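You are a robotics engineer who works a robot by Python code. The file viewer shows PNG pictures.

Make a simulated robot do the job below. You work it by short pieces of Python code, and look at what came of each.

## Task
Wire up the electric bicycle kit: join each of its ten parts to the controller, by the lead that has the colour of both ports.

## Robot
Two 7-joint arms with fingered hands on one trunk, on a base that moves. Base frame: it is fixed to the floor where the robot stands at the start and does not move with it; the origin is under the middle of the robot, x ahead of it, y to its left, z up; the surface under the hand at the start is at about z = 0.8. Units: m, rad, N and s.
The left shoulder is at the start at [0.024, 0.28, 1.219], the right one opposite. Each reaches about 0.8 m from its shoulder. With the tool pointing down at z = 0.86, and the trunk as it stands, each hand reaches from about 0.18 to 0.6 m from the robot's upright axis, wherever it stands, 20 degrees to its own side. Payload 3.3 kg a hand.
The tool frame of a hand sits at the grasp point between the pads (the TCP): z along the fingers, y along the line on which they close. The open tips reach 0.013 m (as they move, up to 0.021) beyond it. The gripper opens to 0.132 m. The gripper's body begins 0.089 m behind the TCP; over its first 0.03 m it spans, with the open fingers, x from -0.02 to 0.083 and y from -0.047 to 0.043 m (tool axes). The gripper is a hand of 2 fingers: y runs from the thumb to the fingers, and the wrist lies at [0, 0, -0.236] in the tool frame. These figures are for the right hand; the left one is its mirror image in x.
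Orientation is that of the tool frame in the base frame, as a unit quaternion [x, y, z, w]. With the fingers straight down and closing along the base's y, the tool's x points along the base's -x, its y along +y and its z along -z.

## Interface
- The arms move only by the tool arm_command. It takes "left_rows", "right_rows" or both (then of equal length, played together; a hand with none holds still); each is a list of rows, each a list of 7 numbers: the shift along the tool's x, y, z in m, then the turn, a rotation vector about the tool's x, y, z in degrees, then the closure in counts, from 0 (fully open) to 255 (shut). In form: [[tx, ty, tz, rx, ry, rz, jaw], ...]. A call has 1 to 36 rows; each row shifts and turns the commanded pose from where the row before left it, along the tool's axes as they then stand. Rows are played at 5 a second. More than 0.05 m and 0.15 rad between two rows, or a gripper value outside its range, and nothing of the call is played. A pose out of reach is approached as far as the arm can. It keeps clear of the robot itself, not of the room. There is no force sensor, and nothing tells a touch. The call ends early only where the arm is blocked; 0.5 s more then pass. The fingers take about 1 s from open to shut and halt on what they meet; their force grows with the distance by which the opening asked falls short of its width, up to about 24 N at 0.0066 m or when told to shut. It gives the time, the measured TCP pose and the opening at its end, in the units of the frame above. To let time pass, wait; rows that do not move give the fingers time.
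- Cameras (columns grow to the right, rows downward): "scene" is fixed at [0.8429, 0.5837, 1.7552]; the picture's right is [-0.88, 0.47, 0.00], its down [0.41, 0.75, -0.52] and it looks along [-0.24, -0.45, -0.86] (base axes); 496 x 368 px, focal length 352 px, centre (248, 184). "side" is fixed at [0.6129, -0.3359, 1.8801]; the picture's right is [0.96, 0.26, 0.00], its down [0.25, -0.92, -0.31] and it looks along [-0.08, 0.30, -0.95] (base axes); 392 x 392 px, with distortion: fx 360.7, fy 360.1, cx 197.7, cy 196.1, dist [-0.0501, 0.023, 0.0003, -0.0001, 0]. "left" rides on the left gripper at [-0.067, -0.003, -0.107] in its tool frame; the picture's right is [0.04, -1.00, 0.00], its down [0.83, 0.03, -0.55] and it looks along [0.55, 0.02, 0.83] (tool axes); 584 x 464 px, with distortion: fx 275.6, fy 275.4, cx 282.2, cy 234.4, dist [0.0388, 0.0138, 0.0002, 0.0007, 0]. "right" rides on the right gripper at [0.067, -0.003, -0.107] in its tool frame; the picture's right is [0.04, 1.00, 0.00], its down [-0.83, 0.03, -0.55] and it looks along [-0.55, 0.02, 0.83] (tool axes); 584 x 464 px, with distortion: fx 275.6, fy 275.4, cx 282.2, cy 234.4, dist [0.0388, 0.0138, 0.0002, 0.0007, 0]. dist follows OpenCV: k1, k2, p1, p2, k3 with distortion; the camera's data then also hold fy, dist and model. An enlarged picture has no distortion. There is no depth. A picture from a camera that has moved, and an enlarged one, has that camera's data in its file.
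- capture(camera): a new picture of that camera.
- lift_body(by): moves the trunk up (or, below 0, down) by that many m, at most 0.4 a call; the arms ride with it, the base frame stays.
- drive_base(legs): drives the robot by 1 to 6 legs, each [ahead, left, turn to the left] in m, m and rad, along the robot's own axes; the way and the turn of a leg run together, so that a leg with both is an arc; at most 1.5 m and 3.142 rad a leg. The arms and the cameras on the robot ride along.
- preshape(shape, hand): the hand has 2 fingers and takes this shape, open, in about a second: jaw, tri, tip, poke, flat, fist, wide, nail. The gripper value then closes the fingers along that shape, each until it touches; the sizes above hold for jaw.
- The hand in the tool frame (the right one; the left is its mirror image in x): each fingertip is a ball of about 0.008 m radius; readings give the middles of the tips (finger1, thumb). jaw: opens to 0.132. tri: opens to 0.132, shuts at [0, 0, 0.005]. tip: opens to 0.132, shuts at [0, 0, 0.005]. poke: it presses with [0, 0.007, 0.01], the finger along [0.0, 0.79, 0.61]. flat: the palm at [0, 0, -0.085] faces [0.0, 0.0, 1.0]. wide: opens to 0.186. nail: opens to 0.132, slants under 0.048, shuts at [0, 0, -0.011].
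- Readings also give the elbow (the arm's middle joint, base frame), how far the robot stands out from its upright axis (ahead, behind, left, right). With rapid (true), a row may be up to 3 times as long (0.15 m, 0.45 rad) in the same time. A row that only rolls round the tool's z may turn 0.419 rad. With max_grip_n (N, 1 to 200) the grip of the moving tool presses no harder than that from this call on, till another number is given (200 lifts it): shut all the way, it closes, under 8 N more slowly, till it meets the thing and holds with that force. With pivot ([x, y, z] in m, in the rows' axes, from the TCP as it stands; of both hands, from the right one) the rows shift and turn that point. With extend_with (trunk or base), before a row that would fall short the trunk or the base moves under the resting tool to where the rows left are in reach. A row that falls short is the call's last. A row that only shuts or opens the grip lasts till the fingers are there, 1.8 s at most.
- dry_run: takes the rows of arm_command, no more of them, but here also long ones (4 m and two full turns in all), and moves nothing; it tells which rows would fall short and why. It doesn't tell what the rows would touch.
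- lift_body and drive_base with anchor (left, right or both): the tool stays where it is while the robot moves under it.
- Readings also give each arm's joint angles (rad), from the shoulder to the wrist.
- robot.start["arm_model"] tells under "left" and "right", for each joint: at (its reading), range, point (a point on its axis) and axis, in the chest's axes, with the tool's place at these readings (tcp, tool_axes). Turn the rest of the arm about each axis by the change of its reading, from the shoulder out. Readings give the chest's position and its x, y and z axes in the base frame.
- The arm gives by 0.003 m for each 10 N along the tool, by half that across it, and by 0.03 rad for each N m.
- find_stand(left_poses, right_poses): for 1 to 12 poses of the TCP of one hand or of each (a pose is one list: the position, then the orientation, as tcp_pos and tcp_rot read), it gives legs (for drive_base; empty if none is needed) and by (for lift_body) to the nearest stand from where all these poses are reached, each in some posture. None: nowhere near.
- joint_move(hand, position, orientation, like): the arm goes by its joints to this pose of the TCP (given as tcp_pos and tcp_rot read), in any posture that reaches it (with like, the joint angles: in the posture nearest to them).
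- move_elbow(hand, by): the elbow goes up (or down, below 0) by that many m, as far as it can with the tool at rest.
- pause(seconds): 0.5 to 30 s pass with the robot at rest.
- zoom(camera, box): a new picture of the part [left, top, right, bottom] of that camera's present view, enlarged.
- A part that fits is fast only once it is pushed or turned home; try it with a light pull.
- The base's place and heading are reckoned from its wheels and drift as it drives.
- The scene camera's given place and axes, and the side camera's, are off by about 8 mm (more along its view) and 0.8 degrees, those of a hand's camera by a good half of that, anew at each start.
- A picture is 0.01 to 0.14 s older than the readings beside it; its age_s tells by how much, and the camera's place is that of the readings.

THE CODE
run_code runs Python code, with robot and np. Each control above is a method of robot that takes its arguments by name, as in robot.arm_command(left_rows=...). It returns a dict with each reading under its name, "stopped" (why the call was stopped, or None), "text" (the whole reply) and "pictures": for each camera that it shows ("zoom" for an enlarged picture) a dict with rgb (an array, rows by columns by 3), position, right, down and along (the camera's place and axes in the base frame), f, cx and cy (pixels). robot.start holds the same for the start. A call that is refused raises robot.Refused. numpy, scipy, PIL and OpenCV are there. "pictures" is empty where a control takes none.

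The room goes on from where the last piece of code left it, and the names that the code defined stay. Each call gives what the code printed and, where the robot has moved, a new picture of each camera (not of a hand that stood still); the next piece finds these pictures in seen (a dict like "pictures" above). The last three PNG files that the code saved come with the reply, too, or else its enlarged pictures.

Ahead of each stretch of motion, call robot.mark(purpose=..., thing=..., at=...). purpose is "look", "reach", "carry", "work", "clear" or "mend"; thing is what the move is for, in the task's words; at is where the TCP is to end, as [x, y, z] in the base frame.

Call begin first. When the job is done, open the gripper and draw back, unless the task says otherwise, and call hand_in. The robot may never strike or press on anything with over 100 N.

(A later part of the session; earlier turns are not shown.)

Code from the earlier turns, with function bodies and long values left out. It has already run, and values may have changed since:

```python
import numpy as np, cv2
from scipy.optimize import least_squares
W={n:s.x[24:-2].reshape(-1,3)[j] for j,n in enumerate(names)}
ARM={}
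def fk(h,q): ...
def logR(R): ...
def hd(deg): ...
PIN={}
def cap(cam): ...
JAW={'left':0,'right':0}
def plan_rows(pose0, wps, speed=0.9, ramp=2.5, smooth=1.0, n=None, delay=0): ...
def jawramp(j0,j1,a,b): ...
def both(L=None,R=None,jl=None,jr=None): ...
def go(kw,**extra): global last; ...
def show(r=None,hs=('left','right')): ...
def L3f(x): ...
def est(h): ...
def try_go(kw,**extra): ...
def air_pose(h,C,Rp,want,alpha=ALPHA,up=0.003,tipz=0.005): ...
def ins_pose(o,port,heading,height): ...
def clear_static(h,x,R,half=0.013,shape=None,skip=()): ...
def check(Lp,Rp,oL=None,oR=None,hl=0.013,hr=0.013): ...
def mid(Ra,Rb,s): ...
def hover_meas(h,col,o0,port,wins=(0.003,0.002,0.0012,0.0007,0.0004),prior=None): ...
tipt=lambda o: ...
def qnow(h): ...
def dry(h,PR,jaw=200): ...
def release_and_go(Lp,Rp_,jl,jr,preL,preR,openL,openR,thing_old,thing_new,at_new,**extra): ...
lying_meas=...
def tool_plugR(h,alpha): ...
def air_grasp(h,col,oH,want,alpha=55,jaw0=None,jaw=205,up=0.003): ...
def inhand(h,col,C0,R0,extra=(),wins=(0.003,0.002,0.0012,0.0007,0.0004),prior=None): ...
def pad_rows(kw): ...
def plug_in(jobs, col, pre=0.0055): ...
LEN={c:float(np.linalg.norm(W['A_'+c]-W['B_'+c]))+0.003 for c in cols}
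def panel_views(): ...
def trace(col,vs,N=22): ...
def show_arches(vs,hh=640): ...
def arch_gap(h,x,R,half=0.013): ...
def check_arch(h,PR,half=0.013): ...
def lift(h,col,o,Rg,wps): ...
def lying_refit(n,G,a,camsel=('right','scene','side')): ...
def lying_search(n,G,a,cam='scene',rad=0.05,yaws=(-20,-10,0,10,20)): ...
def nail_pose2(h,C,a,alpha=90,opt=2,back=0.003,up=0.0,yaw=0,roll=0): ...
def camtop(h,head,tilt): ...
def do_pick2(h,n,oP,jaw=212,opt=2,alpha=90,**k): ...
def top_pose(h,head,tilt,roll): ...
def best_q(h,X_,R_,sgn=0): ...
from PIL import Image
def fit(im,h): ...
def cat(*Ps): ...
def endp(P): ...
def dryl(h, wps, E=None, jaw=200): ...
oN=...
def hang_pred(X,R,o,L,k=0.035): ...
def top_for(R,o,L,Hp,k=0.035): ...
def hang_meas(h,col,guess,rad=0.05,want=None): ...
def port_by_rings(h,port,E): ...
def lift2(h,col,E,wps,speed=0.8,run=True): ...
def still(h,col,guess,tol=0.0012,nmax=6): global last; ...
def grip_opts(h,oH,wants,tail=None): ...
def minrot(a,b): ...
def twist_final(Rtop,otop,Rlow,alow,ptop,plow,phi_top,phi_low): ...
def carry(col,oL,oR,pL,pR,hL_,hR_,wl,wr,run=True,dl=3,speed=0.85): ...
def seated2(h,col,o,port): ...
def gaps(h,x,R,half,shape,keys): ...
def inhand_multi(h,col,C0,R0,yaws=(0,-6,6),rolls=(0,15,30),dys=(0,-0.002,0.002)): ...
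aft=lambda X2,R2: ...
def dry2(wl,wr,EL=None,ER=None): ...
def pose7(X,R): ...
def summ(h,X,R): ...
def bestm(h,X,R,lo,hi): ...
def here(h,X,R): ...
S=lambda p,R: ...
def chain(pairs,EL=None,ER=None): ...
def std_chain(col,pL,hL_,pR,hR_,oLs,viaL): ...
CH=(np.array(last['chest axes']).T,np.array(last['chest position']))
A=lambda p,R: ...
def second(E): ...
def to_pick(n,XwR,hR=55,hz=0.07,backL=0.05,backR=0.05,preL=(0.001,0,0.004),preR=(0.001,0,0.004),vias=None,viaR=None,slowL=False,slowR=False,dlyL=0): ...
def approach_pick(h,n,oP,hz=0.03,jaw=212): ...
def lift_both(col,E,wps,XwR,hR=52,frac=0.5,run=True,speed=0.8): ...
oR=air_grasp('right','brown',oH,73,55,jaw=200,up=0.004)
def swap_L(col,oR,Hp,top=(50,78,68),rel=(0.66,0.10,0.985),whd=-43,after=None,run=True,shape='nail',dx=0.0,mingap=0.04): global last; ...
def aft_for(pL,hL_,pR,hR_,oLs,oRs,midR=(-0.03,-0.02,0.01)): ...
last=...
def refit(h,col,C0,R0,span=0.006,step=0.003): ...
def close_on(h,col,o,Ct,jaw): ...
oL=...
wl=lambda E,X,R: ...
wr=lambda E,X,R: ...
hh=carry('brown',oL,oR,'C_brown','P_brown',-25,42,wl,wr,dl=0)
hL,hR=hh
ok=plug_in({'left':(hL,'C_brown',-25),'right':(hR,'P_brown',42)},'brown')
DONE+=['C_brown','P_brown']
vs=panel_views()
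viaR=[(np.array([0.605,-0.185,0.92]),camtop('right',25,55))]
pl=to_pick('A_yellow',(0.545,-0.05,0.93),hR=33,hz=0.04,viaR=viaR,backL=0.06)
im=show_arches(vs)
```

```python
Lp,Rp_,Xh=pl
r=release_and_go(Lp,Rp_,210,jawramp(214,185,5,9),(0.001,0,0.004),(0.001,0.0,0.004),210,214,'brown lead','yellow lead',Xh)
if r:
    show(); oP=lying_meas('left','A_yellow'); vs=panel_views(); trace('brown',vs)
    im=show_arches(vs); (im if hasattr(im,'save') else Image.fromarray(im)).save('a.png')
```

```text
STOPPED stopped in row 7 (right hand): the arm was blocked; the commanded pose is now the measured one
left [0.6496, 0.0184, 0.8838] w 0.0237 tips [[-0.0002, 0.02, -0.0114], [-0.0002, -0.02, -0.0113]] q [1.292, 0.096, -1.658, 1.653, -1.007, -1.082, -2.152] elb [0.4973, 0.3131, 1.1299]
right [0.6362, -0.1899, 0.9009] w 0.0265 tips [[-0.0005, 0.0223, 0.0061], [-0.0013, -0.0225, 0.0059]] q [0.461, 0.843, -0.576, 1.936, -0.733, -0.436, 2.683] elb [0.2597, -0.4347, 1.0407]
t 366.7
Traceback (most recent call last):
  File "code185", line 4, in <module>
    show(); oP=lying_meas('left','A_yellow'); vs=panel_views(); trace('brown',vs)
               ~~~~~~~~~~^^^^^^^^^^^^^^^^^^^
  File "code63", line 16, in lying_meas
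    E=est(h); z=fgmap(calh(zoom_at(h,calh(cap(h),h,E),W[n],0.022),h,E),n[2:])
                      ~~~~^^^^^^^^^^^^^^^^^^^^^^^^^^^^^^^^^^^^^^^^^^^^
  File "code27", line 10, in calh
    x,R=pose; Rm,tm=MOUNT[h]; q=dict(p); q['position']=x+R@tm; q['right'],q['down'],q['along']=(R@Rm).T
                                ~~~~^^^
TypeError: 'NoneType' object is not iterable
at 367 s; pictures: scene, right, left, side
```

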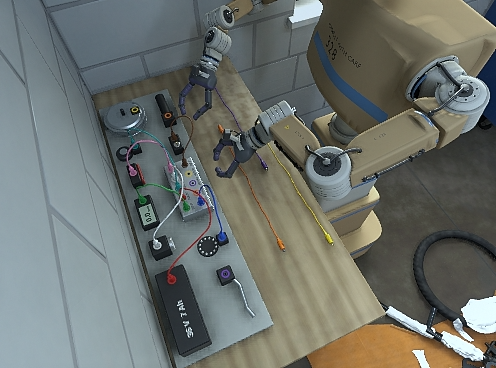

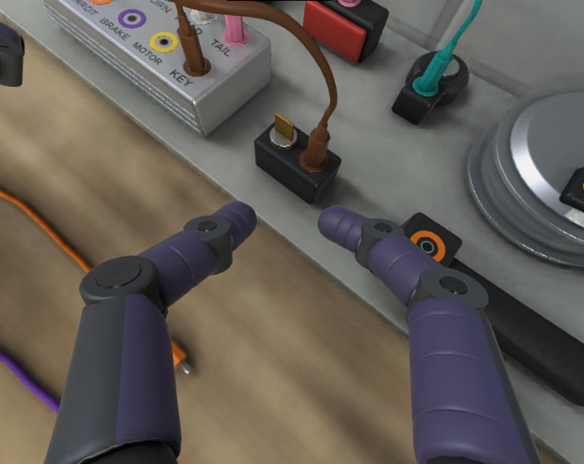

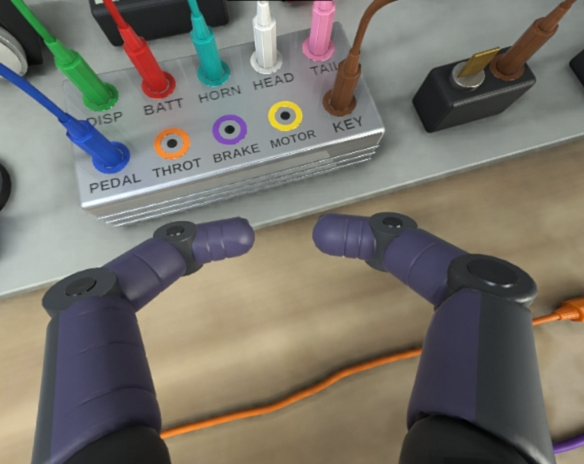

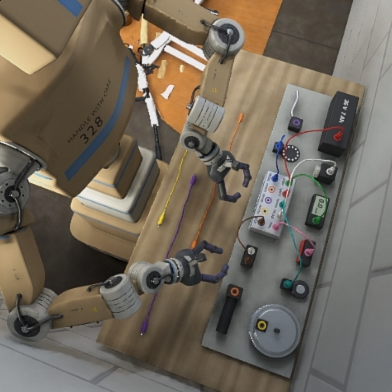

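```python
print(last['text'])
print(JAW)
ps={c:cap(c) for c in ['scene','side']}
Image.fromarray(np.hstack([fit(ps['scene']['rgb'],700),fit(ps['side']['rgb'],700)])).save('a.png')
```

```text
t: 366.7
left_tcp_pos: [0.6496, 0.0184, 0.8838]
left_tcp_rot: [0.149, 0.9, -0.083, 0.4]
left_width: 0.0237
left_shape: nail
left_fingertips: [[-0.0002, 0.02, -0.0114], [-0.0002, -0.02, -0.0113]]
left_joint angles: [1.292, 0.096, -1.658, 1.653, -1.007, -1.082, -2.152]
left_elbow: [0.4973, 0.3131, 1.1299]
right_tcp_pos: [0.6362, -0.1899, 0.9009]
right_tcp_rot: [0.852, 0.26, 0.436, -0.13]
right_width: 0.0265
right_shape: jaw
right_fingertips: [[-0.0005, 0.0223, 0.0061], [-0.0013, -0.0225, 0.0059]]
right_joint angles: [0.461, 0.843, -0.576, 1.936, -0.733, -0.436, 2.683]
right_elbow: [0.2597, -0.4347, 1.0407]
left joints allow a turn about the tool's z of: [1.571, -4.887]
right joints allow a turn about the tool's z of: [0.349, -5.934]
trunk travel left (down, up): [-0.502, 0.259]
robot x, y, heading: [0.1691, 0.0606, -0.091]
stands out: [0.518, 0.304, 0.343, 0.565]
chest position: [0.179, 0.0589, 1.2178]
chest axes: [[0.9956, -0.0907, -0.0231], [0.0907, 0.9959, 0.0005], [0.0229, -0.0026, 0.9997]]
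stopped in row 7 (right hand): the arm was blocked; the commanded pose is now the measured one
{'left': 210.0, 'right': 185.0}
at 367 s; pictures: a.png
```

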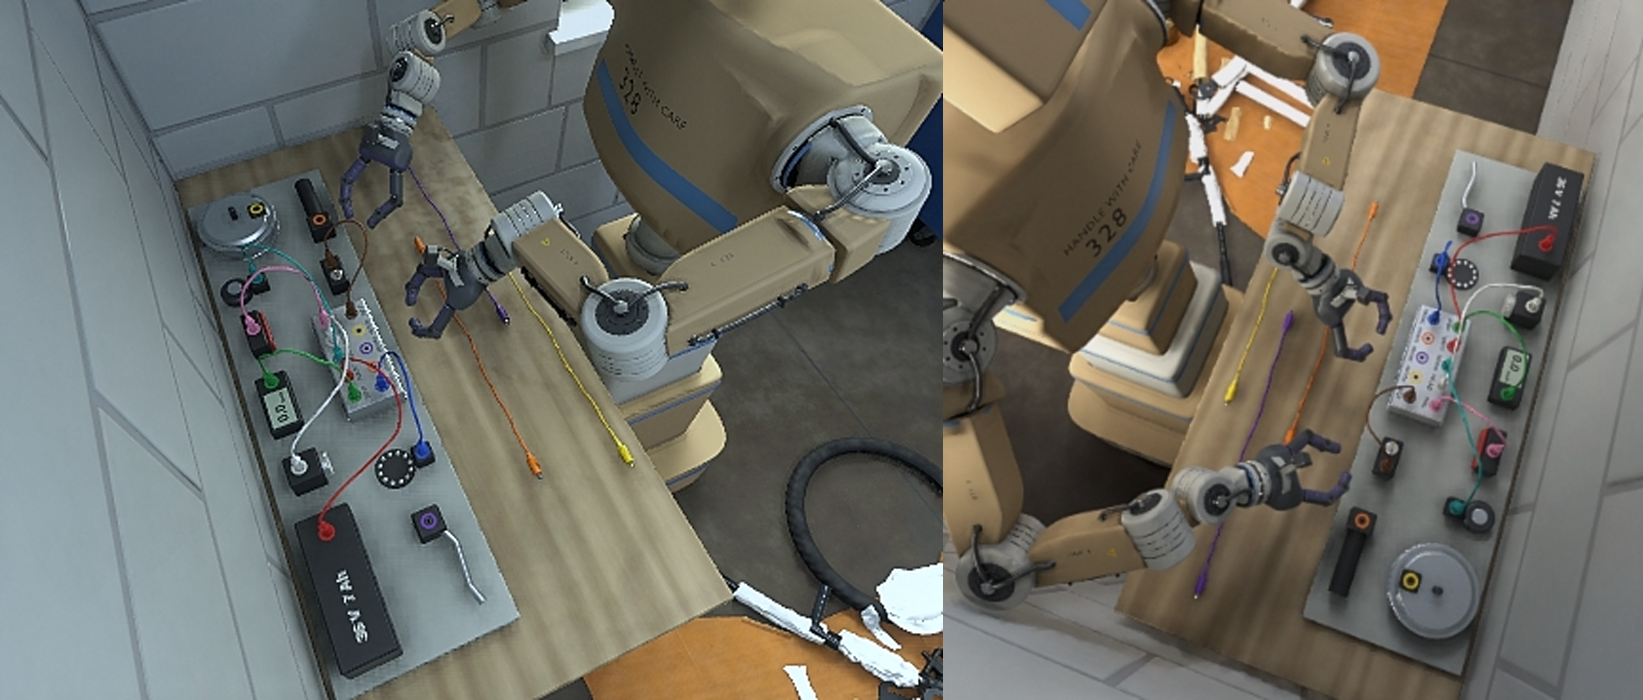

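```python
DATA=[('right',[0.702,0.237,-0.976,1.698,-0.859,-0.438,2.405],[0.918,0.604,-0.728,1.99,-0.695,-0.337,1.667],14),
('right',[0.925,0.611,-0.74,1.993,-0.684,-0.337,1.672],[0.737,0.641,-0.668,1.473,-0.846,-0.232,2.449],15),
('right',[0.668,0.34,-1.084,1.841,-0.691,-0.513,2.468],[1.295,0.621,-0.78,2.091,-0.897,-0.361,2.107],14),
('right',[0.656,0.244,-1.077,1.735,-0.703,-0.506,2.379],[1.318,0.59,-0.737,2.082,-0.967,-0.367,2.147],14),
('right',[1.302,0.628,-0.792,2.094,-0.887,-0.361,2.11],[0.702,0.401,-1.0,1.571,0.159,-1.145,2.496],20),
('right',[0.836,-0.059,-1.335,1.169,0.119,-0.822,2.508],[0.489,0.646,-0.766,2.299,-0.798,-1.025,2.985],14),
('right',[0.794,-0.072,-1.552,1.314,1.002,-1.354,2.175],[0.44,0.456,-1.056,2.314,-0.569,-1.065,2.613],12),
('right',[0.768,-0.021,-1.347,1.388,0.298,-1.147,2.466],[0.475,0.625,-1.045,2.365,-0.6,-0.918,2.69],12),
('right',[0.489,0.646,-0.766,2.299,-0.798,-1.025,2.985],[0.459,0.435,-0.904,2.196,-0.761,-0.871,2.642],14),
('right',[0.459,0.435,-0.904,2.196,-0.761,-0.871,2.642],[0.702,0.237,-0.976,1.698,-0.859,-0.438,2.405],8),
('right',[0.145,0.007,-0.976,1.95,0.12,-1.086,1.648],[1.119,0.405,-0.428,2.061,-1.229,-0.436,2.025],15),
('right',[1.319,0.59,-0.737,2.084,-0.969,-0.367,2.15],[0.812,-0.002,-1.326,1.484,0.251,-1.232,2.447],19),
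('right',[0.709,0.614,-0.721,1.382,-0.756,-0.18,2.367],[0.461,0.843,-0.576,1.936,-0.733,-0.436,2.683],6),
('right',[1.482,0.492,-1.312,1.649,-0.983,0.188,2.854],[0.983,0.644,-1.374,2.028,-0.518,-0.466,2.824],8)]
def simq(h,q,Ps,Rs,par,sub=2):
    m=ARM[h]; lo,hi=m['rng'].T; md=(lo+hi)/2; hf=(hi-lo)/2; q=np.array(q,float); out=[]; w=np.exp(np.r_[par[2],par[2],par[2],0,par[3],par[3],par[3]])
    for i in range(1,len(Ps)):
        for s in range(1,sub+1):
            p=Ps[i-1]+(Ps[i]-Ps[i-1])*s/sub; R=mid(Rs[i-1],Rs[i],s/sub)
            for k in range(2):
                x,Rx,P,A=fk(h,q); e=np.r_[p-x,0.25*logR(R@Rx.T)]; J=np.vstack([np.cross(A,x-P).T,0.25*A.T]); u=(q-md)/hf
                ww=w/(1+50*np.clip(np.abs(u)-0.9,0,1)*10); Jp=(ww[:,None]*J.T)@np.linalg.inv((J*ww)@J.T+1e-5*np.eye(6)); dq=Jp@e
                if k==0: g=-(par[0]*u+par[1]*u**5); dq+=g-Jp@(J@g)
                q=np.clip(q+dq,lo,hi)
        out.append(fk(h,q)[2][3])
    return q,np.array(out)
def seg(d,par):
    h,qa,qb,n=d; xa,Ra_,_,_=fk(h,qa); xb,Rb_,Pb,_=fk(h,qb); s=np.linspace(0,1,n+1)
    q,el=simq(h,qa,[xa+(xb-xa)*t for t in s],[mid(Ra_,Rb_,t) for t in s],par); return el[-1]-Pb[3]
for par in([0,0,0,0],[0.02,0,0,0],[0,0.05,0,0]): print(par,np.round([np.linalg.norm(seg(d,par))*1000 for d in DATA]))
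s=least_squares(lambda p:np.concatenate([seg(d,p) for d in DATA])/0.01,[0.005,0.01,0,0],x_scale=[0.01,0.03,1,1],loss='soft_l1',max_nfev=15); PAR=s.x
print(PAR,np.round([np.linalg.norm(seg(d,PAR))*1000 for d in DATA]),np.round([seg(d,PAR)[1]*1000 for d in DATA]))
```

```text
[0, 0, 0, 0] [  5.   1.   2.   3.  58.  74.   9.   8. 109.   3.  49.   5.   2.   6.]
[0.02, 0, 0, 0] [  6.   2.   1.   0.  74. 104.  13.  21.  14.   2.   4.  21.   0.  79.]
[0, 0.05, 0, 0] [  1.   5.   6.   5.  65. 117.   4.  24.  77.  10.   2.  17.   5. 115.]
[0.003 0.009 1.062 2.871] [13. 17. 26. 31.  0.  8. 29. 14.  4.  6. 19.  3.  0. 14.] [  8. -10.  16.  21.  -0.   5. -10.  -5.  -2.   3.  16.  -1.   0.   2.]
at 367 s; pictures: none, as the robot has not moved
```

```python
def elbow_y(PR,h='right',q0=None):
    Ps=(PR[0]-CH[1])@CH[0]; Rs=np.array([CH[0].T@R for R in PR[1]]); out=[]
    for par in([0,0,0,0],PAR):
        q,el=simq(h,qnow(h) if q0 is None else q0,Ps,Rs,par); out.append((el@CH[0].T+CH[1])[:,1])
    print('elbow y',np.round(np.minimum(*out),3)[::2],'min',round(min(o.min() for o in out),3)); return min(o.min() for o in out)
CH=(np.array(last['chest axes']).T,np.array(last['chest position']))
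print((CH[0]@fk('right',qnow('right'))[2][3]+CH[1]))
trace('brown',panel_views())
ER=est('right'); EL=est('left')
for via,hw in(([0.615,-0.165,0.905],20),([0.61,-0.15,0.905],22)):
    Rp_=plan_rows(ER,[(np.array(via),camtop('right',hw,55)),(np.array([0.55,-0.04,0.925]),camtop('right',30,55))],speed=0.6)
    elbow_y(Rp_); check_arch('right',Rp_); print(dry('right',Rp_))
Xp,Rg=nail_pose2('left',W['A_yellow'],PIN['A_yellow'],90,2); Xh=Xp+[0,0,0.04]; b=EL[0]; pt=lambda s,up:b*(1-s)+Xh*s+[0,0,up]
for v in ([(pt(0.4,0.03),camtop('left',0,30)),(pt(0.8,0.02),camtop('left',55,6))],[(pt(0.3,0.03),camtop('left',-45,48)),(pt(0.7,0.03),camtop('left',5,5))],[(pt(0.3,0.03),camtop('left',-50,50)),(pt(0.7,0.03),camtop('left',0,3))]):
    Lp=plan_rows(EL,v+[(Xh,Rg)]); t=robot.dry_run(**both(cat(Lp,plan_rows(endp(Lp),[(Xp,Rg)],ramp=0.5)),Rp_,200,200))['text']; print(len(Lp[0]),t[:110])
    if 'every row' in t: check(Lp,Rp_,hl=0.02,hr=0.026); break
Image.fromarray(np.zeros((8,8,3),np.uint8)).save('a.png')
```

```text
[ 0.259 -0.438  1.043]
brown cost 5 apex [ 0.658 -0.116  0.958] quarter [ 0.691 -0.06   0.935] mid [ 0.658 -0.116  0.958] 3q [ 0.692 -0.157  0.936]
elbow y [-0.435 -0.425 -0.405 -0.381 -0.358] min -0.435
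right arch gap 60 brown 0 end 101
ok
elbow y [-0.435 -0.419 -0.394 -0.368 -0.355] min -0.435
right arch gap 60 brown 0 end 101
ok
19 every row is in reach
left fingertips at the last pose, as now bent (base frame): [[0.436, 0.353, 0.812], [0.4
rows 18 hands gap 120 0 L (43, 'table', 18) R (50, 'throt', 0) span
at 367 s; pictures: scene, side, a.png
```

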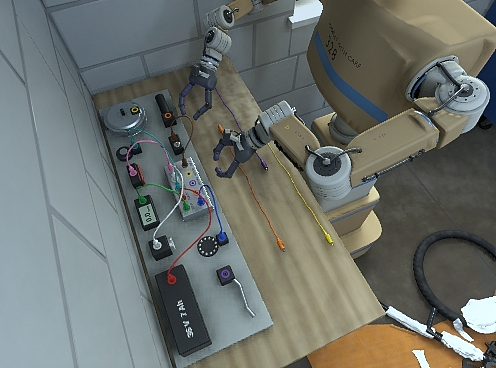

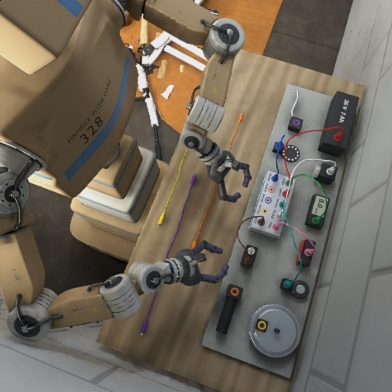

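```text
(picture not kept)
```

```python
robot.mark(purpose='reach',thing='yellow lead',at=L3f(Xh))
r=try_go(both(Lp,Rp_,211,185))
if r and not r['stopped']:
    show(); print(r['stands out']); oP=lying_meas('left','A_yellow'); Image.fromarray(oP['im']).save('a.png')
```

```text
left [0.4557, 0.3505, 0.8404] w 0.0237 tips [[-0.0002, 0.02, -0.0114], [-0.0002, -0.02, -0.0113]] q [1.744, 0.887, -2.178, 2.325, -1.143, -0.253, -0.175] elb [0.4389, 0.5272, 1.2354]
right [0.5511, -0.0401, 0.9252] w 0.0346 tips [[-0.0006, 0.0257, 0.0067], [0.0004, -0.0269, 0.0046]] q [0.358, 0.51, -0.787, 2.318, -0.611, -1.141, 2.698] elb [0.2643, -0.3548, 0.9761]
t 371.2
[0.419, 0.304, 0.563, 0.476]
A_yellow vs map [-0.04 -1.9   0.84] yaw -0.1 84 84
at 371 s; pictures: scene, right, left, side, a.png
```

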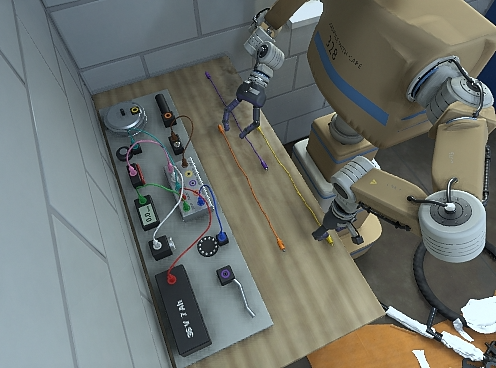

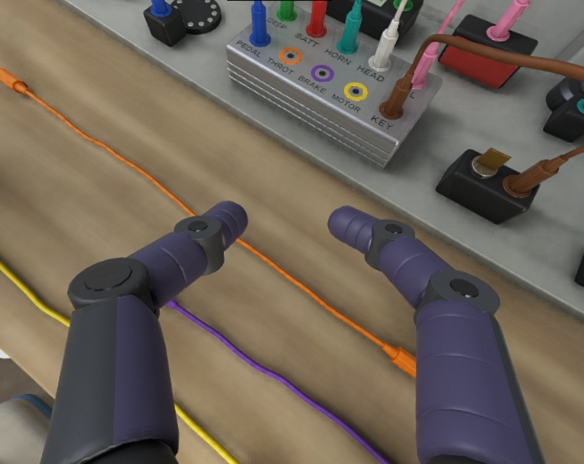

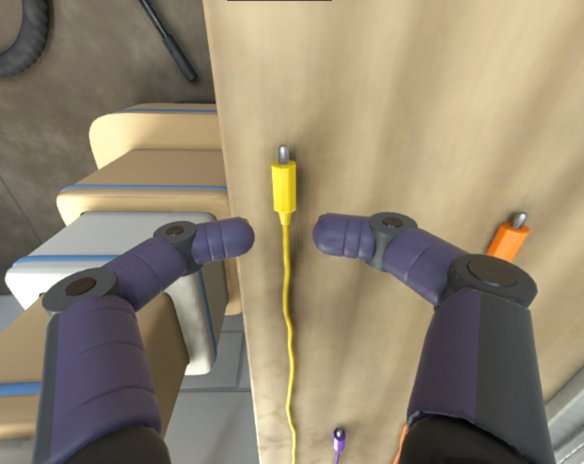

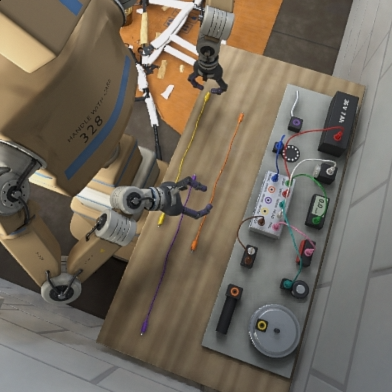

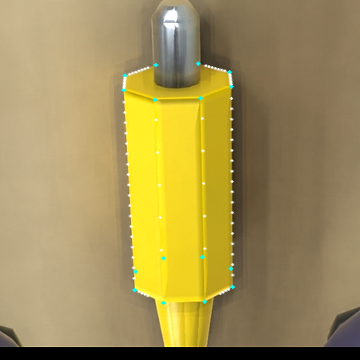

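```python
oL,Xp,Rg=do_pick2('left','A_yellow',oP,jaw=210,opt=2,up=-0.0005); Image.fromarray(oL['im']).save('a.png'); show(hs=('left',))
Rtop=camtop('left',-20,48); Xtop=np.array([0.565,0.135,1.335])
wps=[(np.array([0.485,0.32,0.95]),camtop('left',62,10)),(np.array([0.52,0.27,1.11]),camtop('left',28,26)),(np.array([0.545,0.2,1.215]),camtop('left',0,38),0.8),(Xtop-[0,-0.01,0.035],camtop('left',-17,46),0.33),(Xtop,Rtop,0.4)]
print(lift_both('yellow',oL['E'],wps,(0.49,0.065,0.91),frac=0.65,run=False))
```

```text
pinch: width 0.0085 [[0.0004, 0.0113, -0.0109], [0.0006, -0.0133, -0.0121]] off [0.2 0.9 1.3]
left in tool [-3.9 -0.8 -6.5] alpha -91.2 out -0.1 ahead/below [5.1 4.3] fit 58 61
left [0.4555, 0.3526, 0.8013] w 0.0085 tips [[0.0004, 0.0113, -0.0109], [0.0006, -0.0133, -0.0121]] q [1.607, 0.88, -2.196, 2.22, -1.049, -0.347, -0.29] elb [0.4429, 0.5266, 1.2084]
t 373.7
rows 33 hands gap 256 19 L (4, 'table', 0) R (99, 'table', 33) span 
True
at 374 s; pictures: scene, left, side, a.png
```

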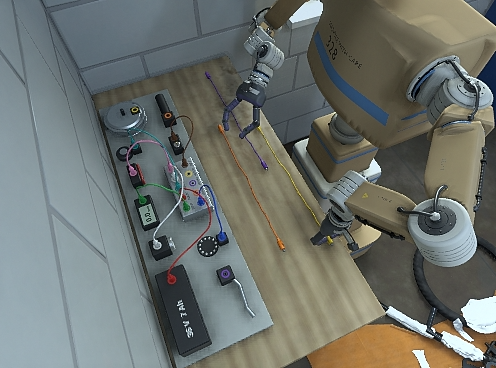

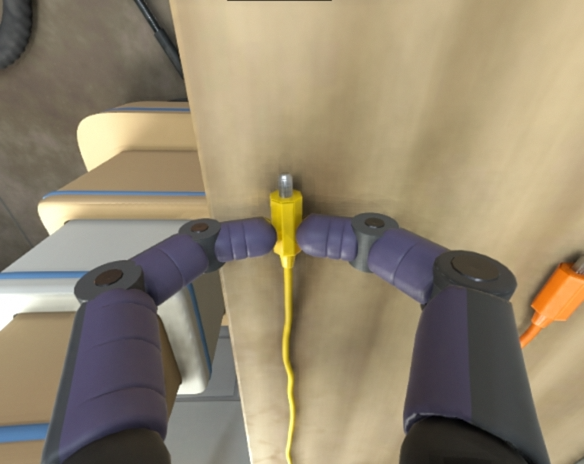

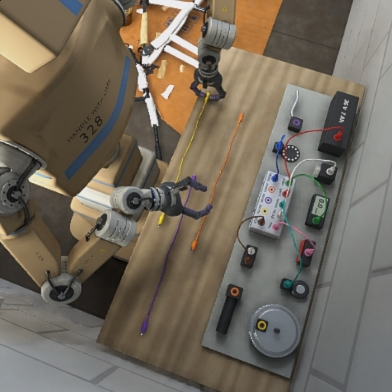

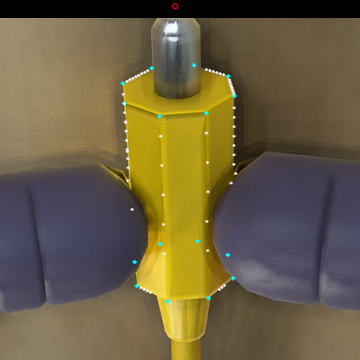

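```python
r=lift_both('yellow',oL['E'],wps,(0.49,0.065,0.91),frac=0.72)
if r: show(); print(r['stands out']); Image.fromarray(cap('right')['rgb']).save('a.png')
```

```text
rows 33 hands gap 256 19 L (4, 'table', 0) R (99, 'table', 33) span 
left [0.5662, 0.1322, 1.3333] w 0.0077 tips [[0.0004, 0.0113, -0.0109], [0.0006, -0.0133, -0.0121]] q [2.871, 0.368, -1.728, 1.89, -1.239, 0.414, -1.721] elb [0.3126, 0.4076, 1.4907]
right [0.4881, 0.065, 0.9085] w 0.0346 tips [[-0.0006, 0.0257, 0.0067], [0.0004, -0.0269, 0.0046]] q [0.37, 0.374, -0.925, 2.232, -0.689, -0.979, 2.534] elb [0.2732, -0.3146, 0.9681]
t 380.9
[0.399, 0.304, 0.416, 0.433]
at 381 s; pictures: scene, right, left, side, a.png
```

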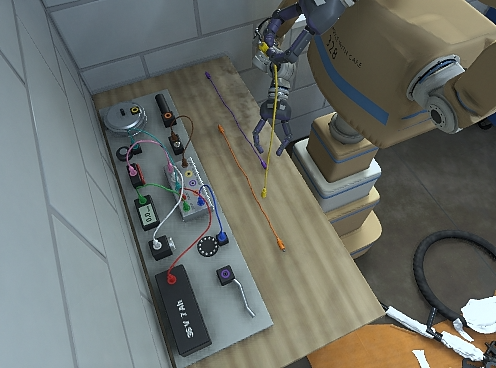

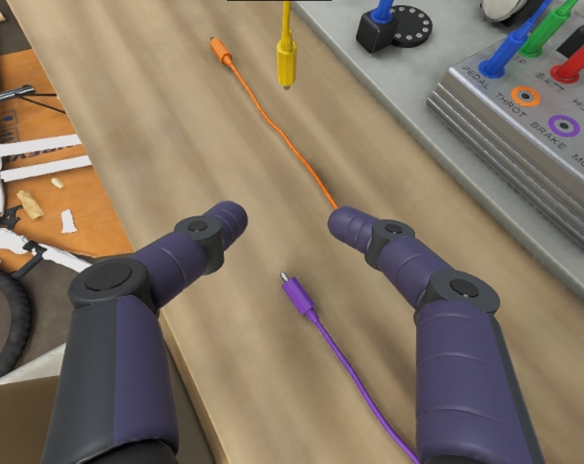

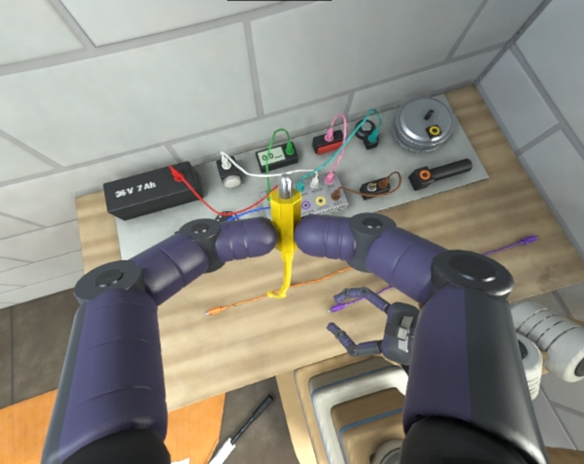

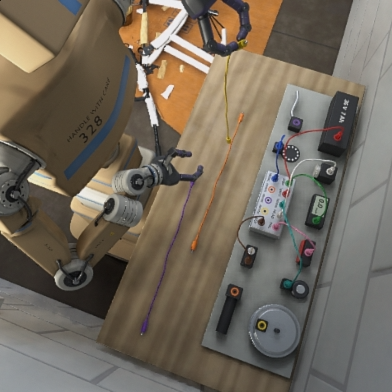

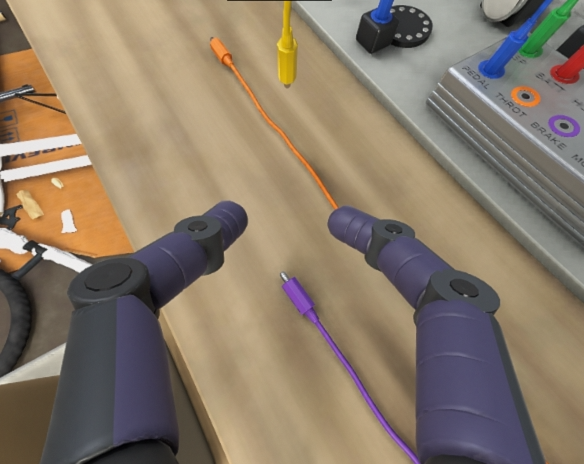

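```python
def cam_gap(h,X,R,oH):
    c=X+R@np.array([0.072 if h=='right' else -0.072,-0.003,-0.115]); p=oH['C']-0.06*oH['R'][:,2]; return np.linalg.norm((c-p)[:2])-0.021
def choose_grip(h,oH,wants,tail=None,alphas=(55,),up=0.003):
    tipz=0.005 if last[h+'_shape']=='jaw' else -0.0115; seen_=[]
    for al in alphas:
      for want in wants:
        Xa,Ra,da=air_pose(h,oH['C'],oH['R'],want,al,up,tipz); hh=round(np.degrees(np.arctan2(da[1],da[0])))
        if (hh,al) in seen_: continue
        seen_.append((hh,al)); P=plan_rows(oH['E'],[(Xa-0.028*da+[0,0,0.006],Ra,0.7),(Xa,Ra,0.35)],ramp=2)
        t=dry(h,cat(P,plan_rows(endp(P),tail(Xa,Ra))) if tail else P); g=cam_gap(h,Xa,Ra,oH); cs=clear_static(h,Xa,Ra,0.024)[0]; print('  option',hh,al,t,'camera gap',round(g*1000),'static',round(cs*1000))
        if t=='ok' and g>0.008 and cs>0.008: return want,al
oH=still('right','yellow',np.array([0.543,0.15,0.885])); oR=None
if oH:
    ch=choose_grip('right',oH,(55,70,30))
    if ch: oR=air_grasp('right','yellow',oH,ch[0],ch[1],jaw=200)
if oR: Image.fromarray(oR['im']).save('a.png'); print(oR['closed']); show()
```

```text
hanging yellow score 0.83 [0.545 0.15  0.881] vs guess [ 2.  1. -4.] tilt [2.7 0. ] flat 27 121 126 sd [ 0.2  0.3  0.3  4.9  2.8 12. ]
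hanging yellow score 0.82 [0.545 0.15  0.881] vs guess [-0. -0.  0.] tilt [2.7 0.1] flat 27 121 126 sd [ 0.2  0.3  0.3  4.7  2.8 12.1]
  option 72 55 ok camera gap 37 static 75
right in tool [-5.  -2.2  2.6] alpha 54.9 out -0.0 ahead/below [-4.   2.7] fit 115 115
heading 72 nudge [-2.5 -2.2 -4.1]
width 0.0094 [[-0.0001, 0.0098, 0.0053], [0.0007, -0.0123, 0.0047]]
right in tool [-2.9 -1.   5.6] alpha 53.9 out -1.4 ahead/below [-1.4  2.9] fit 87 93
True
left [0.5663, 0.1321, 1.3329] w 0.0064 tips [[0.0004, 0.0113, -0.0109], [-0.0008, -0.0117, -0.0122]] q [2.873, 0.367, -1.726, 1.89, -1.239, 0.415, -1.719] elb [0.3113, 0.4078, 1.4917]
right [0.5399, 0.1446, 0.8886] w 0.0094 tips [[-0.0001, 0.0098, 0.0053], [0.0007, -0.0123, 0.0047]] q [0.646, 0.164, -0.97, 1.689, -0.824, -0.538, 2.347] elb [0.3499, -0.264, 0.9936]
t 388.9
at 389 s; pictures: scene, right, side, a.png
```

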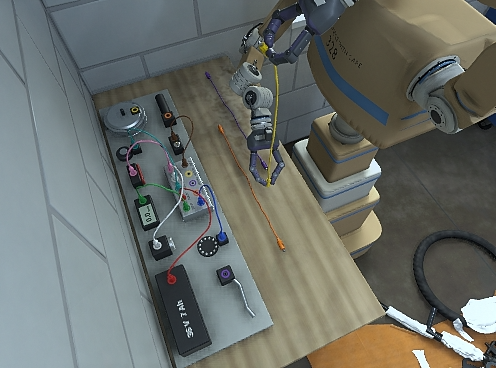

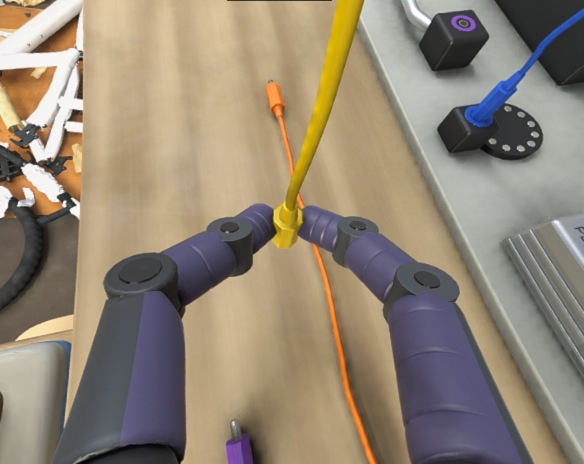

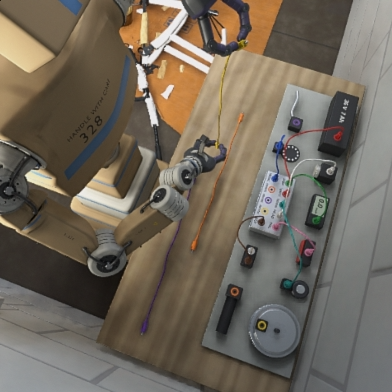

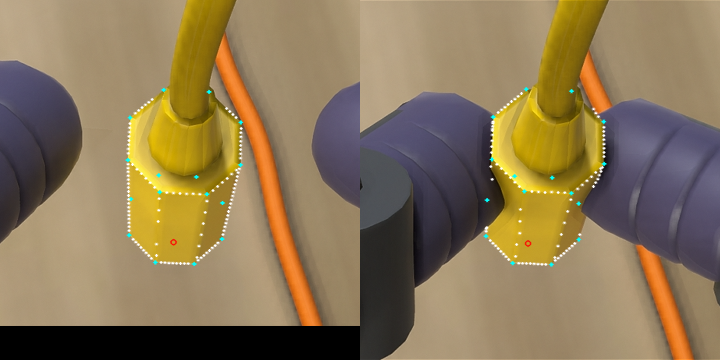

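```python
for hh_ in (-25,-32,-40,-48):
    X_,R_=ins_pose(dict(Ct=np.array([0.0025,-0.001,-0.0118]),Rt=tool_plugR('left',55)),W['C_yellow'],hh_,-0.01); print(hh_,[(round(c[0]*1000,1),c[1]) for c in (clear_static('left',X_,R_,hf,'nail',skip=()) for hf in(0.011,0.017))],arch_gap('left',X_,R_),arch_gap('left',X_+[0,0,0.03],R_),best_q('left',X_,R_,-1))
ER=est('right')
for top,Hp in (((50,78,68),(0.595,0.01,0.875)),((45,85,65),(0.595,0.02,0.875)),((45,92,65),(0.6,0.02,0.875))):
  Rt2=top_pose('right',*top); X2,th=top_for(Rt2,oR,LEN['yellow'],Hp)
  P1=plan_rows(ER,[(np.array([0.585,0.03,0.95]),mid(ER[1],Rt2,0.15)),(X2*[1,1,0]+[-0.01,-0.01,1.09],mid(ER[1],Rt2,0.6)),(X2,Rt2)],speed=0.8)
  for hR_ in (-15,-25):
    XiR,RiR=ins_pose(oR,W['P_yellow'],hR_,0.02)
    P2=plan_rows(endp(P1),[(np.array([0.73,-0.13,1.10]),mid(Rt2,RiR,0.55)),(XiR+[-0.01,0.02,0.06],RiR),(XiR,RiR)],speed=0.85)
    P3=plan_rows(endp(P2),[(XiR-[0,0,0.03],RiR),(XiR-0.05*hd(hR_),RiR),(np.array([0.62,-0.22,0.925]),camtop('right',0,55)),(np.array([0.575,-0.085,0.935]),camtop('right',28,55))])
    print(top,hR_,L3f(X2),dryl('right',[(p,R) for p,R in zip(*[a[2::3] for a in cat(P1,P2,P3)])]),clear_static('right',*ins_pose(oR,W['P_yellow'],hR_,-0.01))); elbow_y(cat(P1,P2,P3))
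Image.fromarray(np.zeros((8,8,3),np.uint8)).save('a.png')
```

```text
-25 [(np.float64(0.7), 'C_brown'), (np.float64(-0.5), 'C_brown')] (np.float64(0.012340953359406864), 'brown') (np.float64(0.002529875980630295), 'brown') (array([ 1.33,  0.01, -1.96,  1.23, -0.32, -0.78, -2.63]), np.float64(0.38), array([0.5 , 0.29, 1.13]))
-32 [(np.float64(4.2), 'C_brown'), (np.float64(3.0), 'C_brown')] (np.float64(0.01536863249591248), 'brown') (np.float64(0.006504053911493168), 'brown') (array([ 1.43,  0.02, -2.14,  1.26, -0.22, -0.64, -2.58]), np.float64(0.42), array([0.5 , 0.29, 1.16]))
-40 [(np.float64(6.5), 'ctrl'), (np.float64(6.5), 'ctrl')] (np.float64(0.01850342897062769), 'brown') (np.float64(0.01059060925134599), 'brown') (array([ 1.51,  0.01, -2.32,  1.26, -0.06, -0.48, -2.56]), np.float64(0.24), array([0.51, 0.29, 1.18]))
-48 [(np.float64(6.5), 'ctrl'), (np.float64(6.3), 'C_teal')] (np.float64(0.01570878913930867), 'teal') (np.float64(0.010360361107628526), 'teal') (array([ 1.48,  0.07, -2.28,  1.22,  0.02, -0.31, -2.75]), np.float64(0.25), array([0.51, 0.31, 1.17]))
(50, 78, 68) -15 [0.6697, -0.0001, 1.2693] ok (np.float64(0.007183596167209989), 'mport')
elbow y [-0.265 -0.303 -0.343 -0.358 -0.366 -0.364 -0.359 -0.356 -0.361 -0.371 -0.373 -0.37  -0.366 -0.367 -0.367 -0.362 -0.359 -0.358 -0.362 -0.383 -0.398 -0.387 -0.349 -0.331] min -0.398
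(50, 78, 68) -25 [0.6697, -0.0001, 1.2693] ok (np.float64(0.007183596167209989), 'mport')
elbow y [-0.265 -0.303 -0.343 -0.358 -0.366 -0.364 -0.359 -0.356 -0.361 -0.369 -0.369 -0.362 -0.361 -0.367 -0.362 -0.348 -0.332 -0.329 -0.328 -0.34  -0.364 -0.352 -0.34  -0.311] min -0.37
(45, 85, 65) -15 [0.6687, 0.0074, 1.2703] ok (np.float64(0.007183596167209989), 'mport')
elbow y [-0.265 -0.304 -0.344 -0.357 -0.362 -0.36  -0.353 -0.349 -0.354 -0.359 -0.357 -0.353 -0.354 -0.355 -0.353 -0.348 -0.346 -0.345 -0.357 -0.378 -0.387 -0.362 -0.331] min -0.387
(45, 85, 65) -25 [0.6687, 0.0074, 1.2703] ok (np.float64(0.007183596167209989), 'mport')
elbow y [-0.265 -0.304 -0.344 -0.357 -0.362 -0.36  -0.353 -0.349 -0.353 -0.355 -0.35  -0.346 -0.348 -0.346 -0.334 -0.32  -0.317 -0.317 -0.318 -0.328 -0.334 -0.317 -0.302 -0.288] min -0.362
(45, 92, 65) -15 [0.6731, 0.0104, 1.2735] ok (np.float64(0.007183596167209989), 'mport')
elbow y [-0.266 -0.307 -0.347 -0.358 -0.361 -0.358 -0.349 -0.345 -0.348 -0.348 -0.345 -0.338 -0.335 -0.342 -0.341 -0.334 -0.334 -0.332 -0.343 -0.36  -0.366 -0.351 -0.321] min -0.366
(45, 92, 65) -25 [0.6731, 0.0104, 1.2735] ok (np.float64(0.007183596167209989), 'mport')
elbow y [-0.266 -0.307 -0.347 -0.358 -0.361 -0.358 -0.349 -0.345 -0.346 -0.342 -0.334 -0.315 -0.295 -0.291 -0.295 -0.301 -0.304 -0.305 -0.305 -0.31  -0.313 -0.29  -0.28  -0.28 ] min -0.361
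at 389 s; pictures: scene, side, a.png
```

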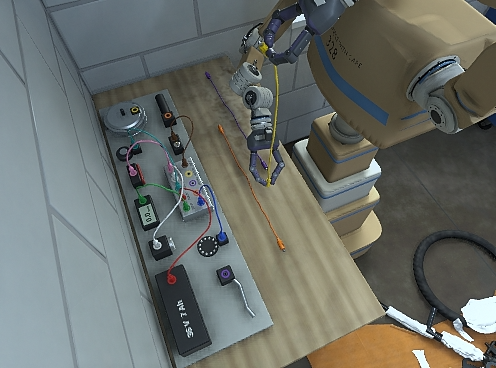

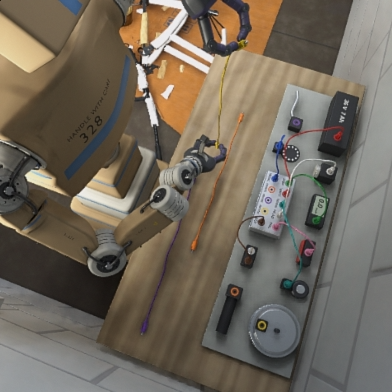

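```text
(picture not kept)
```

```python
Hp=np.array([0.595,0.015,0.878])
r=swap_L('yellow',oR,Hp,top=(45,88,65),rel=(0.66,0.115,0.985),dx=-0.06,after=aft_for('C_yellow',-38,'P_yellow',-22,oN,oR,(0.01,0.02,0.01)))
if r:
    show(hs=('left',)); print(r['stands out']); last=robot.pause(seconds=2.0); oH=still('left','yellow',Hp+[0.005,0,0])
    if oH:
        XiL,RiL=ins_pose(oN,W['C_yellow'],-38,0.02)
        ch=choose_grip('left',oH,(-45,-60,-20),lambda X,R:[(XiL-0.06*hd(-38)+[0,0,0.005],mid(R,RiL,0.8)),(XiL,RiL)],alphas=(55,60)); print(ch)
        Image.fromarray(oH['im']).save('a.png')
```

```text
[0.6685, 0.0038, 1.2746] [0.5544, 0.0529, 0.8944] every row is in reach
left 
rows 15 hands gap 97 10 L (165, 'C_blue', 15) R (78, 'table', 0) span [0.42 0.38 0.31 0.22 0.16 0.17 0.24 0.32]
after ok
left [0.599, 0.1172, 0.9862] w 0.0051 tips [[-0.0003, 0.0094, -0.0107], [0.0001, -0.0119, -0.0105]] q [2.136, 0.112, -2.049, 2.087, -1.059, -0.234, -1.386] elb [0.4767, 0.3222, 1.3619]
right [0.6676, 0.0012, 1.2708] w 0.0094 tips [[-0.0001, 0.0098, 0.0053], [0.0007, -0.0123, 0.0047]] q [1.189, 0.454, -0.63, 2.035, -0.836, -0.543, 1.991] elb [0.4168, -0.3537, 1.137]
t 393.1
left [0.5555, 0.0528, 0.8969] w 0.0369 tips [[-0.0005, 0.0262, -0.0105], [0.0001, -0.0271, -0.011]] q [1.63, 0.197, -2.541, 2.18, 0.412, -1.129, -2.922] elb [0.5131, 0.3549, 1.2093]
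t 397.0
[0.52, 0.304, 0.389, 0.465]
hanging yellow score 0.78 [ 0.592 -0.017  0.868] vs guess [ -9. -32. -10.] tilt [-22.2 -18.2] flat 9 119 125 sd [0.1 0.4 0.5 5.6 2.4 9.8]
hanging yellow score 0.84 [0.601 0.006 0.866] vs guess [10. 22. -2.] tilt [-21.2 -14.3] flat 9 123 126 sd [ 0.2  0.3  0.2  5.4  3.2 10.2]
hanging yellow score 0.77 [0.601 0.006 0.866] vs guess [-0.  0.  0.] tilt [-20.7 -14.5] flat 14 123 126 sd [0.3 0.1 0.3 3.  5.6 9.5]
  option -35 55 ok camera gap 20 static 46
(-45, 55)
at 404 s; pictures: scene, right, left, side, a.png
```

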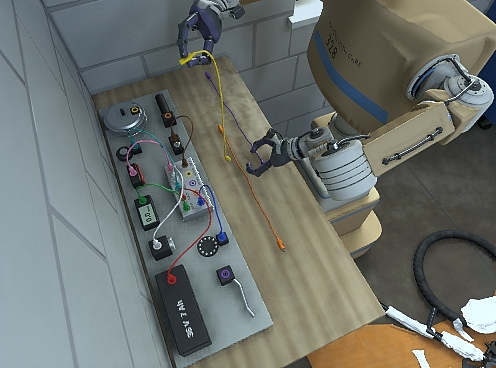

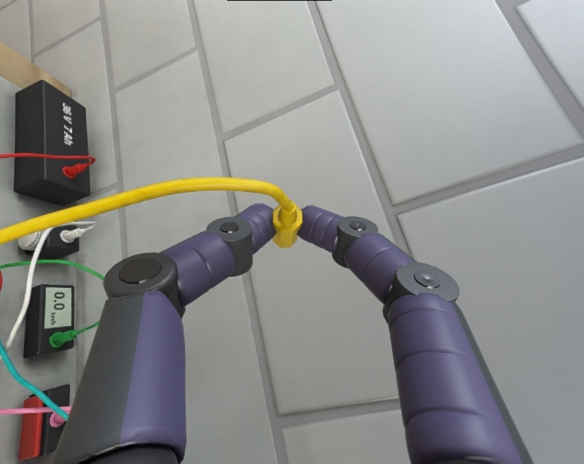

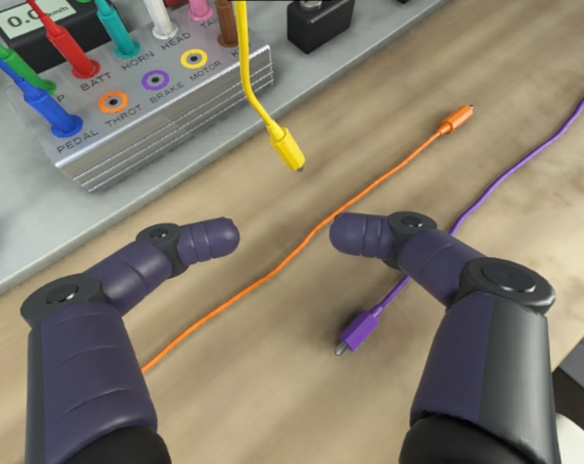

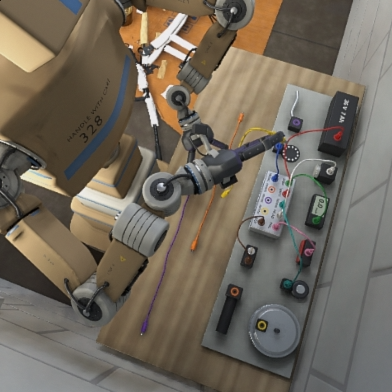

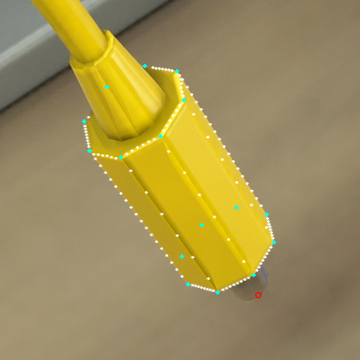

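```python
o2=hang_meas('left','yellow',oH['C'],0.02); oL=None
if np.linalg.norm(o2['C']-oH['C'])<0.003:
    oH=o2; oL=air_grasp('left','yellow',oH,-38,55,jaw=196)
if oL: Image.fromarray(oL['im']).save('a.png'); print(oL['closed']); show()
```

```text
hanging yellow score 0.77 [0.601 0.006 0.866] vs guess [-0.  0.  0.] tilt [-20.7 -14.5] flat 14 124 126 sd [0.2 0.  0.3 2.8 6.  9.4]
left in tool [ -1.7   3.2 -17.7] alpha 40.5 out 13.5 ahead/below [-4.7 -4.6] fit 22 33
heading -35 nudge [-4.1  3.2 -8. ]
False
left [0.6052, -0.0031, 0.8609] w 0.0306 tips [[-0.0004, 0.0219, -0.011], [-0.0001, -0.0251, -0.0113]] q [1.492, 0.244, -2.178, 1.789, -0.122, -0.644, -2.297] elb [0.5103, 0.3605, 1.1801]
right [0.6676, 0.0014, 1.2709] w 0.0094 tips [[-0.0001, 0.0098, 0.0053], [0.0007, -0.0123, 0.0047]] q [1.185, 0.454, -0.63, 2.037, -0.834, -0.545, 1.991] elb [0.4146, -0.3589, 1.1374]
t 406.3
at 406 s; pictures: scene, left, side, a.png
```

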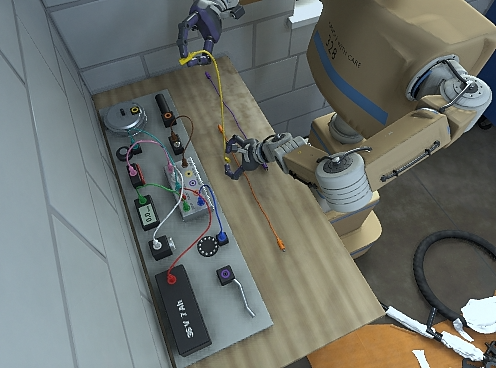

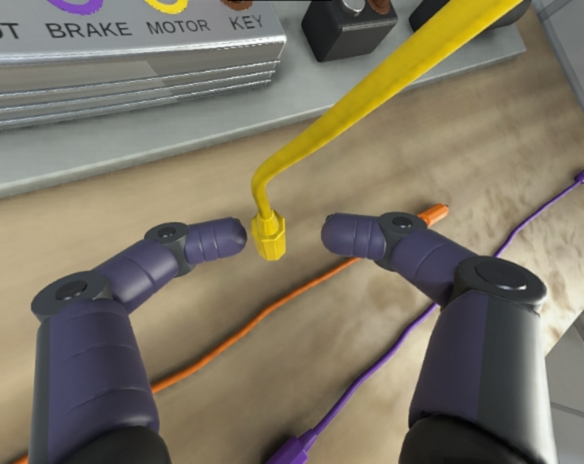

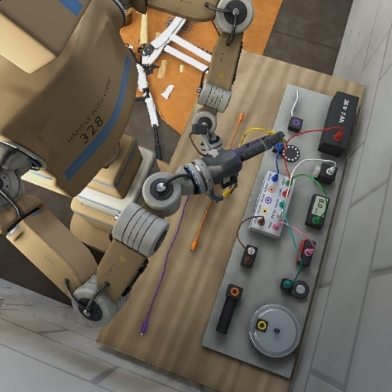

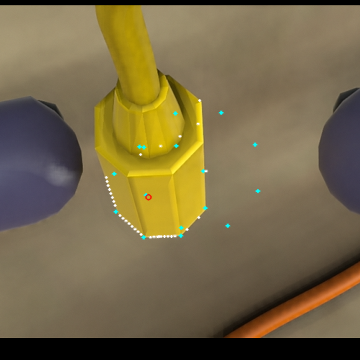

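```python
Ct=oL['aim']; R0=est('left')[1].T@oH['R']
o1=refit('left','yellow',Ct+[0,0.006,0],R0)
last=robot.pause(seconds=0.5)
o=refit('left','yellow',o1['Ct'],o1['Rt'],0.006,0.003); print(np.round((o['Ct']-o1['Ct'])*1000,1))
if o['inl']>0.85*o['n'] and o['n']>80 and abs(o['alpha']-55)<6 and np.linalg.norm(o['Ct']-o1['Ct'])<0.002:
    oL=close_on('left','yellow',o,Ct,196); Image.fromarray(oL['im']).save('a.png')
else: Image.fromarray(np.hstack([o1['im'],o['im']])).save('a.png')
```

```text
left in tool [ -0.8   6.3 -12.2] alpha 53.6 out 0.5 ahead/below [-0.6 -1. ] fit 128 129
left in tool [ -0.8   6.1 -12.3] alpha 53.9 out 0.3 ahead/below [-0.6 -1.1] fit 119 129
[-0.  -0.2 -0. ]
nudge [-3.3  6.1 -2.5] width 0.0079 [[0.0003, 0.01, -0.0119], [-0.0003, -0.0126, -0.0125]]
left in tool [  1.6  -0.4 -11.7] alpha 57.1 out -1.1 ahead/below [-0.4  1.6] fit 88 94
at 409 s; pictures: scene, left, side, a.png
```

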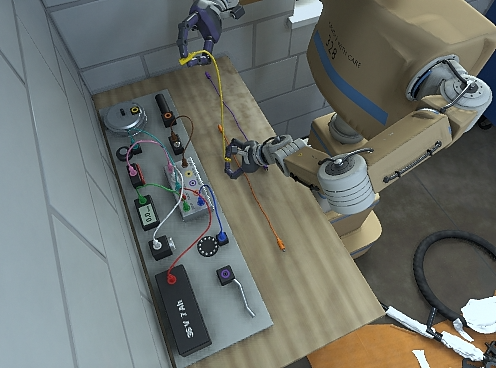

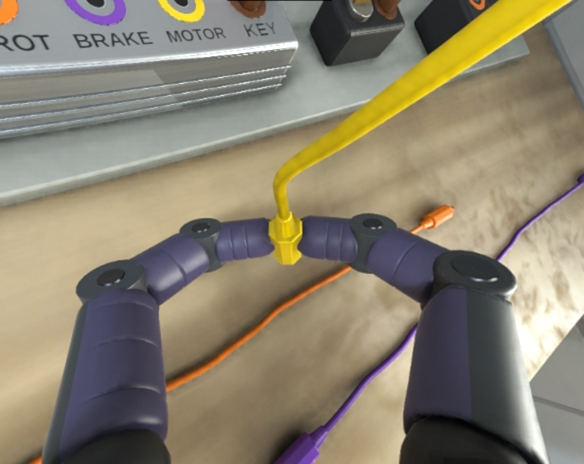

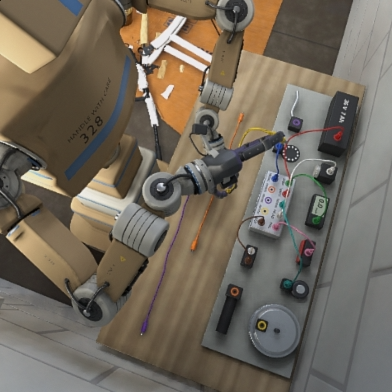

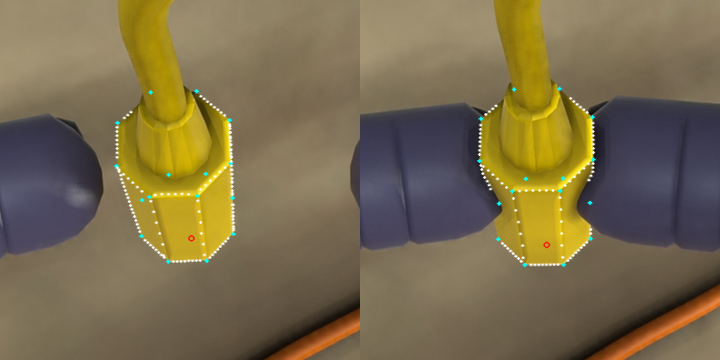

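```python
def carry(col,oL,oR,pL,pR,hL_,hR_,wl,wr,run=True,dl=3,speed=0.85):
    EL=est('left'); ER=est('right')
    XiL,RiL=ins_pose(oL,W[pL],hL_,0.02); XiR,RiR=ins_pose(oR,W[pR],hR_,0.02)
    a=wl(EL,XiL,RiL)+[(XiL,RiL,0.5)]; b=wr(ER,XiR,RiR)+[(XiR,RiR,0.5)]
    Lp=plan_rows(EL,a,speed=speed); Rp_=plan_rows(ER,b,speed=speed); n=max(len(Lp[0])+dl,len(Rp_[0]))-1
    Lp=plan_rows(EL,a,speed=speed,n=n-max(dl,0)); Rp_=plan_rows(ER,b,speed=speed,n=n+min(dl,0))
    check(Lp,Rp_,oL,oR); check_arch('left',Lp); check_arch('right',Rp_); ey=elbow_y(Rp_); kw=both(Lp,Rp_,255,255)
    t=robot.dry_run(**kw)['text']; print(t[:200].split('fingertips')[0])
    if not run or 'every row is in reach' not in t or ey<-0.41: return None
    robot.mark(purpose='carry',thing=col+' lead',at=L3f(XiL)); r=go(kw); show(); print(r['stands out'])
    if r['stopped']: return None
    a=hover_meas('left',col,oL,pL); b=hover_meas('right',col,oR,pR)
    Image.fromarray(np.hstack([a['im'],b['im']])).save('a.png'); return a,b
wl=lambda E,X,R:[(X-0.075*hd(-25)+[0,0,0.012],mid(E[1],R,0.8)),(X-0.03*hd(-38)+[0,0,0.002],R,0.7)]
wr=lambda E,X,R:[(np.array([0.76,-0.13,1.13]),mid(E[1],R,0.55)),(X+[0.005,0.02,0.07],R)]
carry('yellow',oL,oR,'C_yellow','P_yellow',-38,-22,wl,wr,dl=7,run=False)
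Image.fromarray(np.zeros((8,8,3),np.uint8)).save('a.png')
```

```text
rows 21 hands gap 138 10 L (12, 'C_brown', 14) R (27, 'axle', 21) span [0.39 0.38 0.34 0.3  0.28 0.26 0.26 0.27 0.3  0.31 0.32]
left arch gap 11 brown 14 end 11
right arch gap 92 brown 21 end 92
elbow y [-0.356 -0.36  -0.358 -0.35  -0.339 -0.339 -0.34  -0.333 -0.329 -0.333 -0.334] min -0.36
every row is in reach
left
at 409 s; pictures: scene, side, a.png
```

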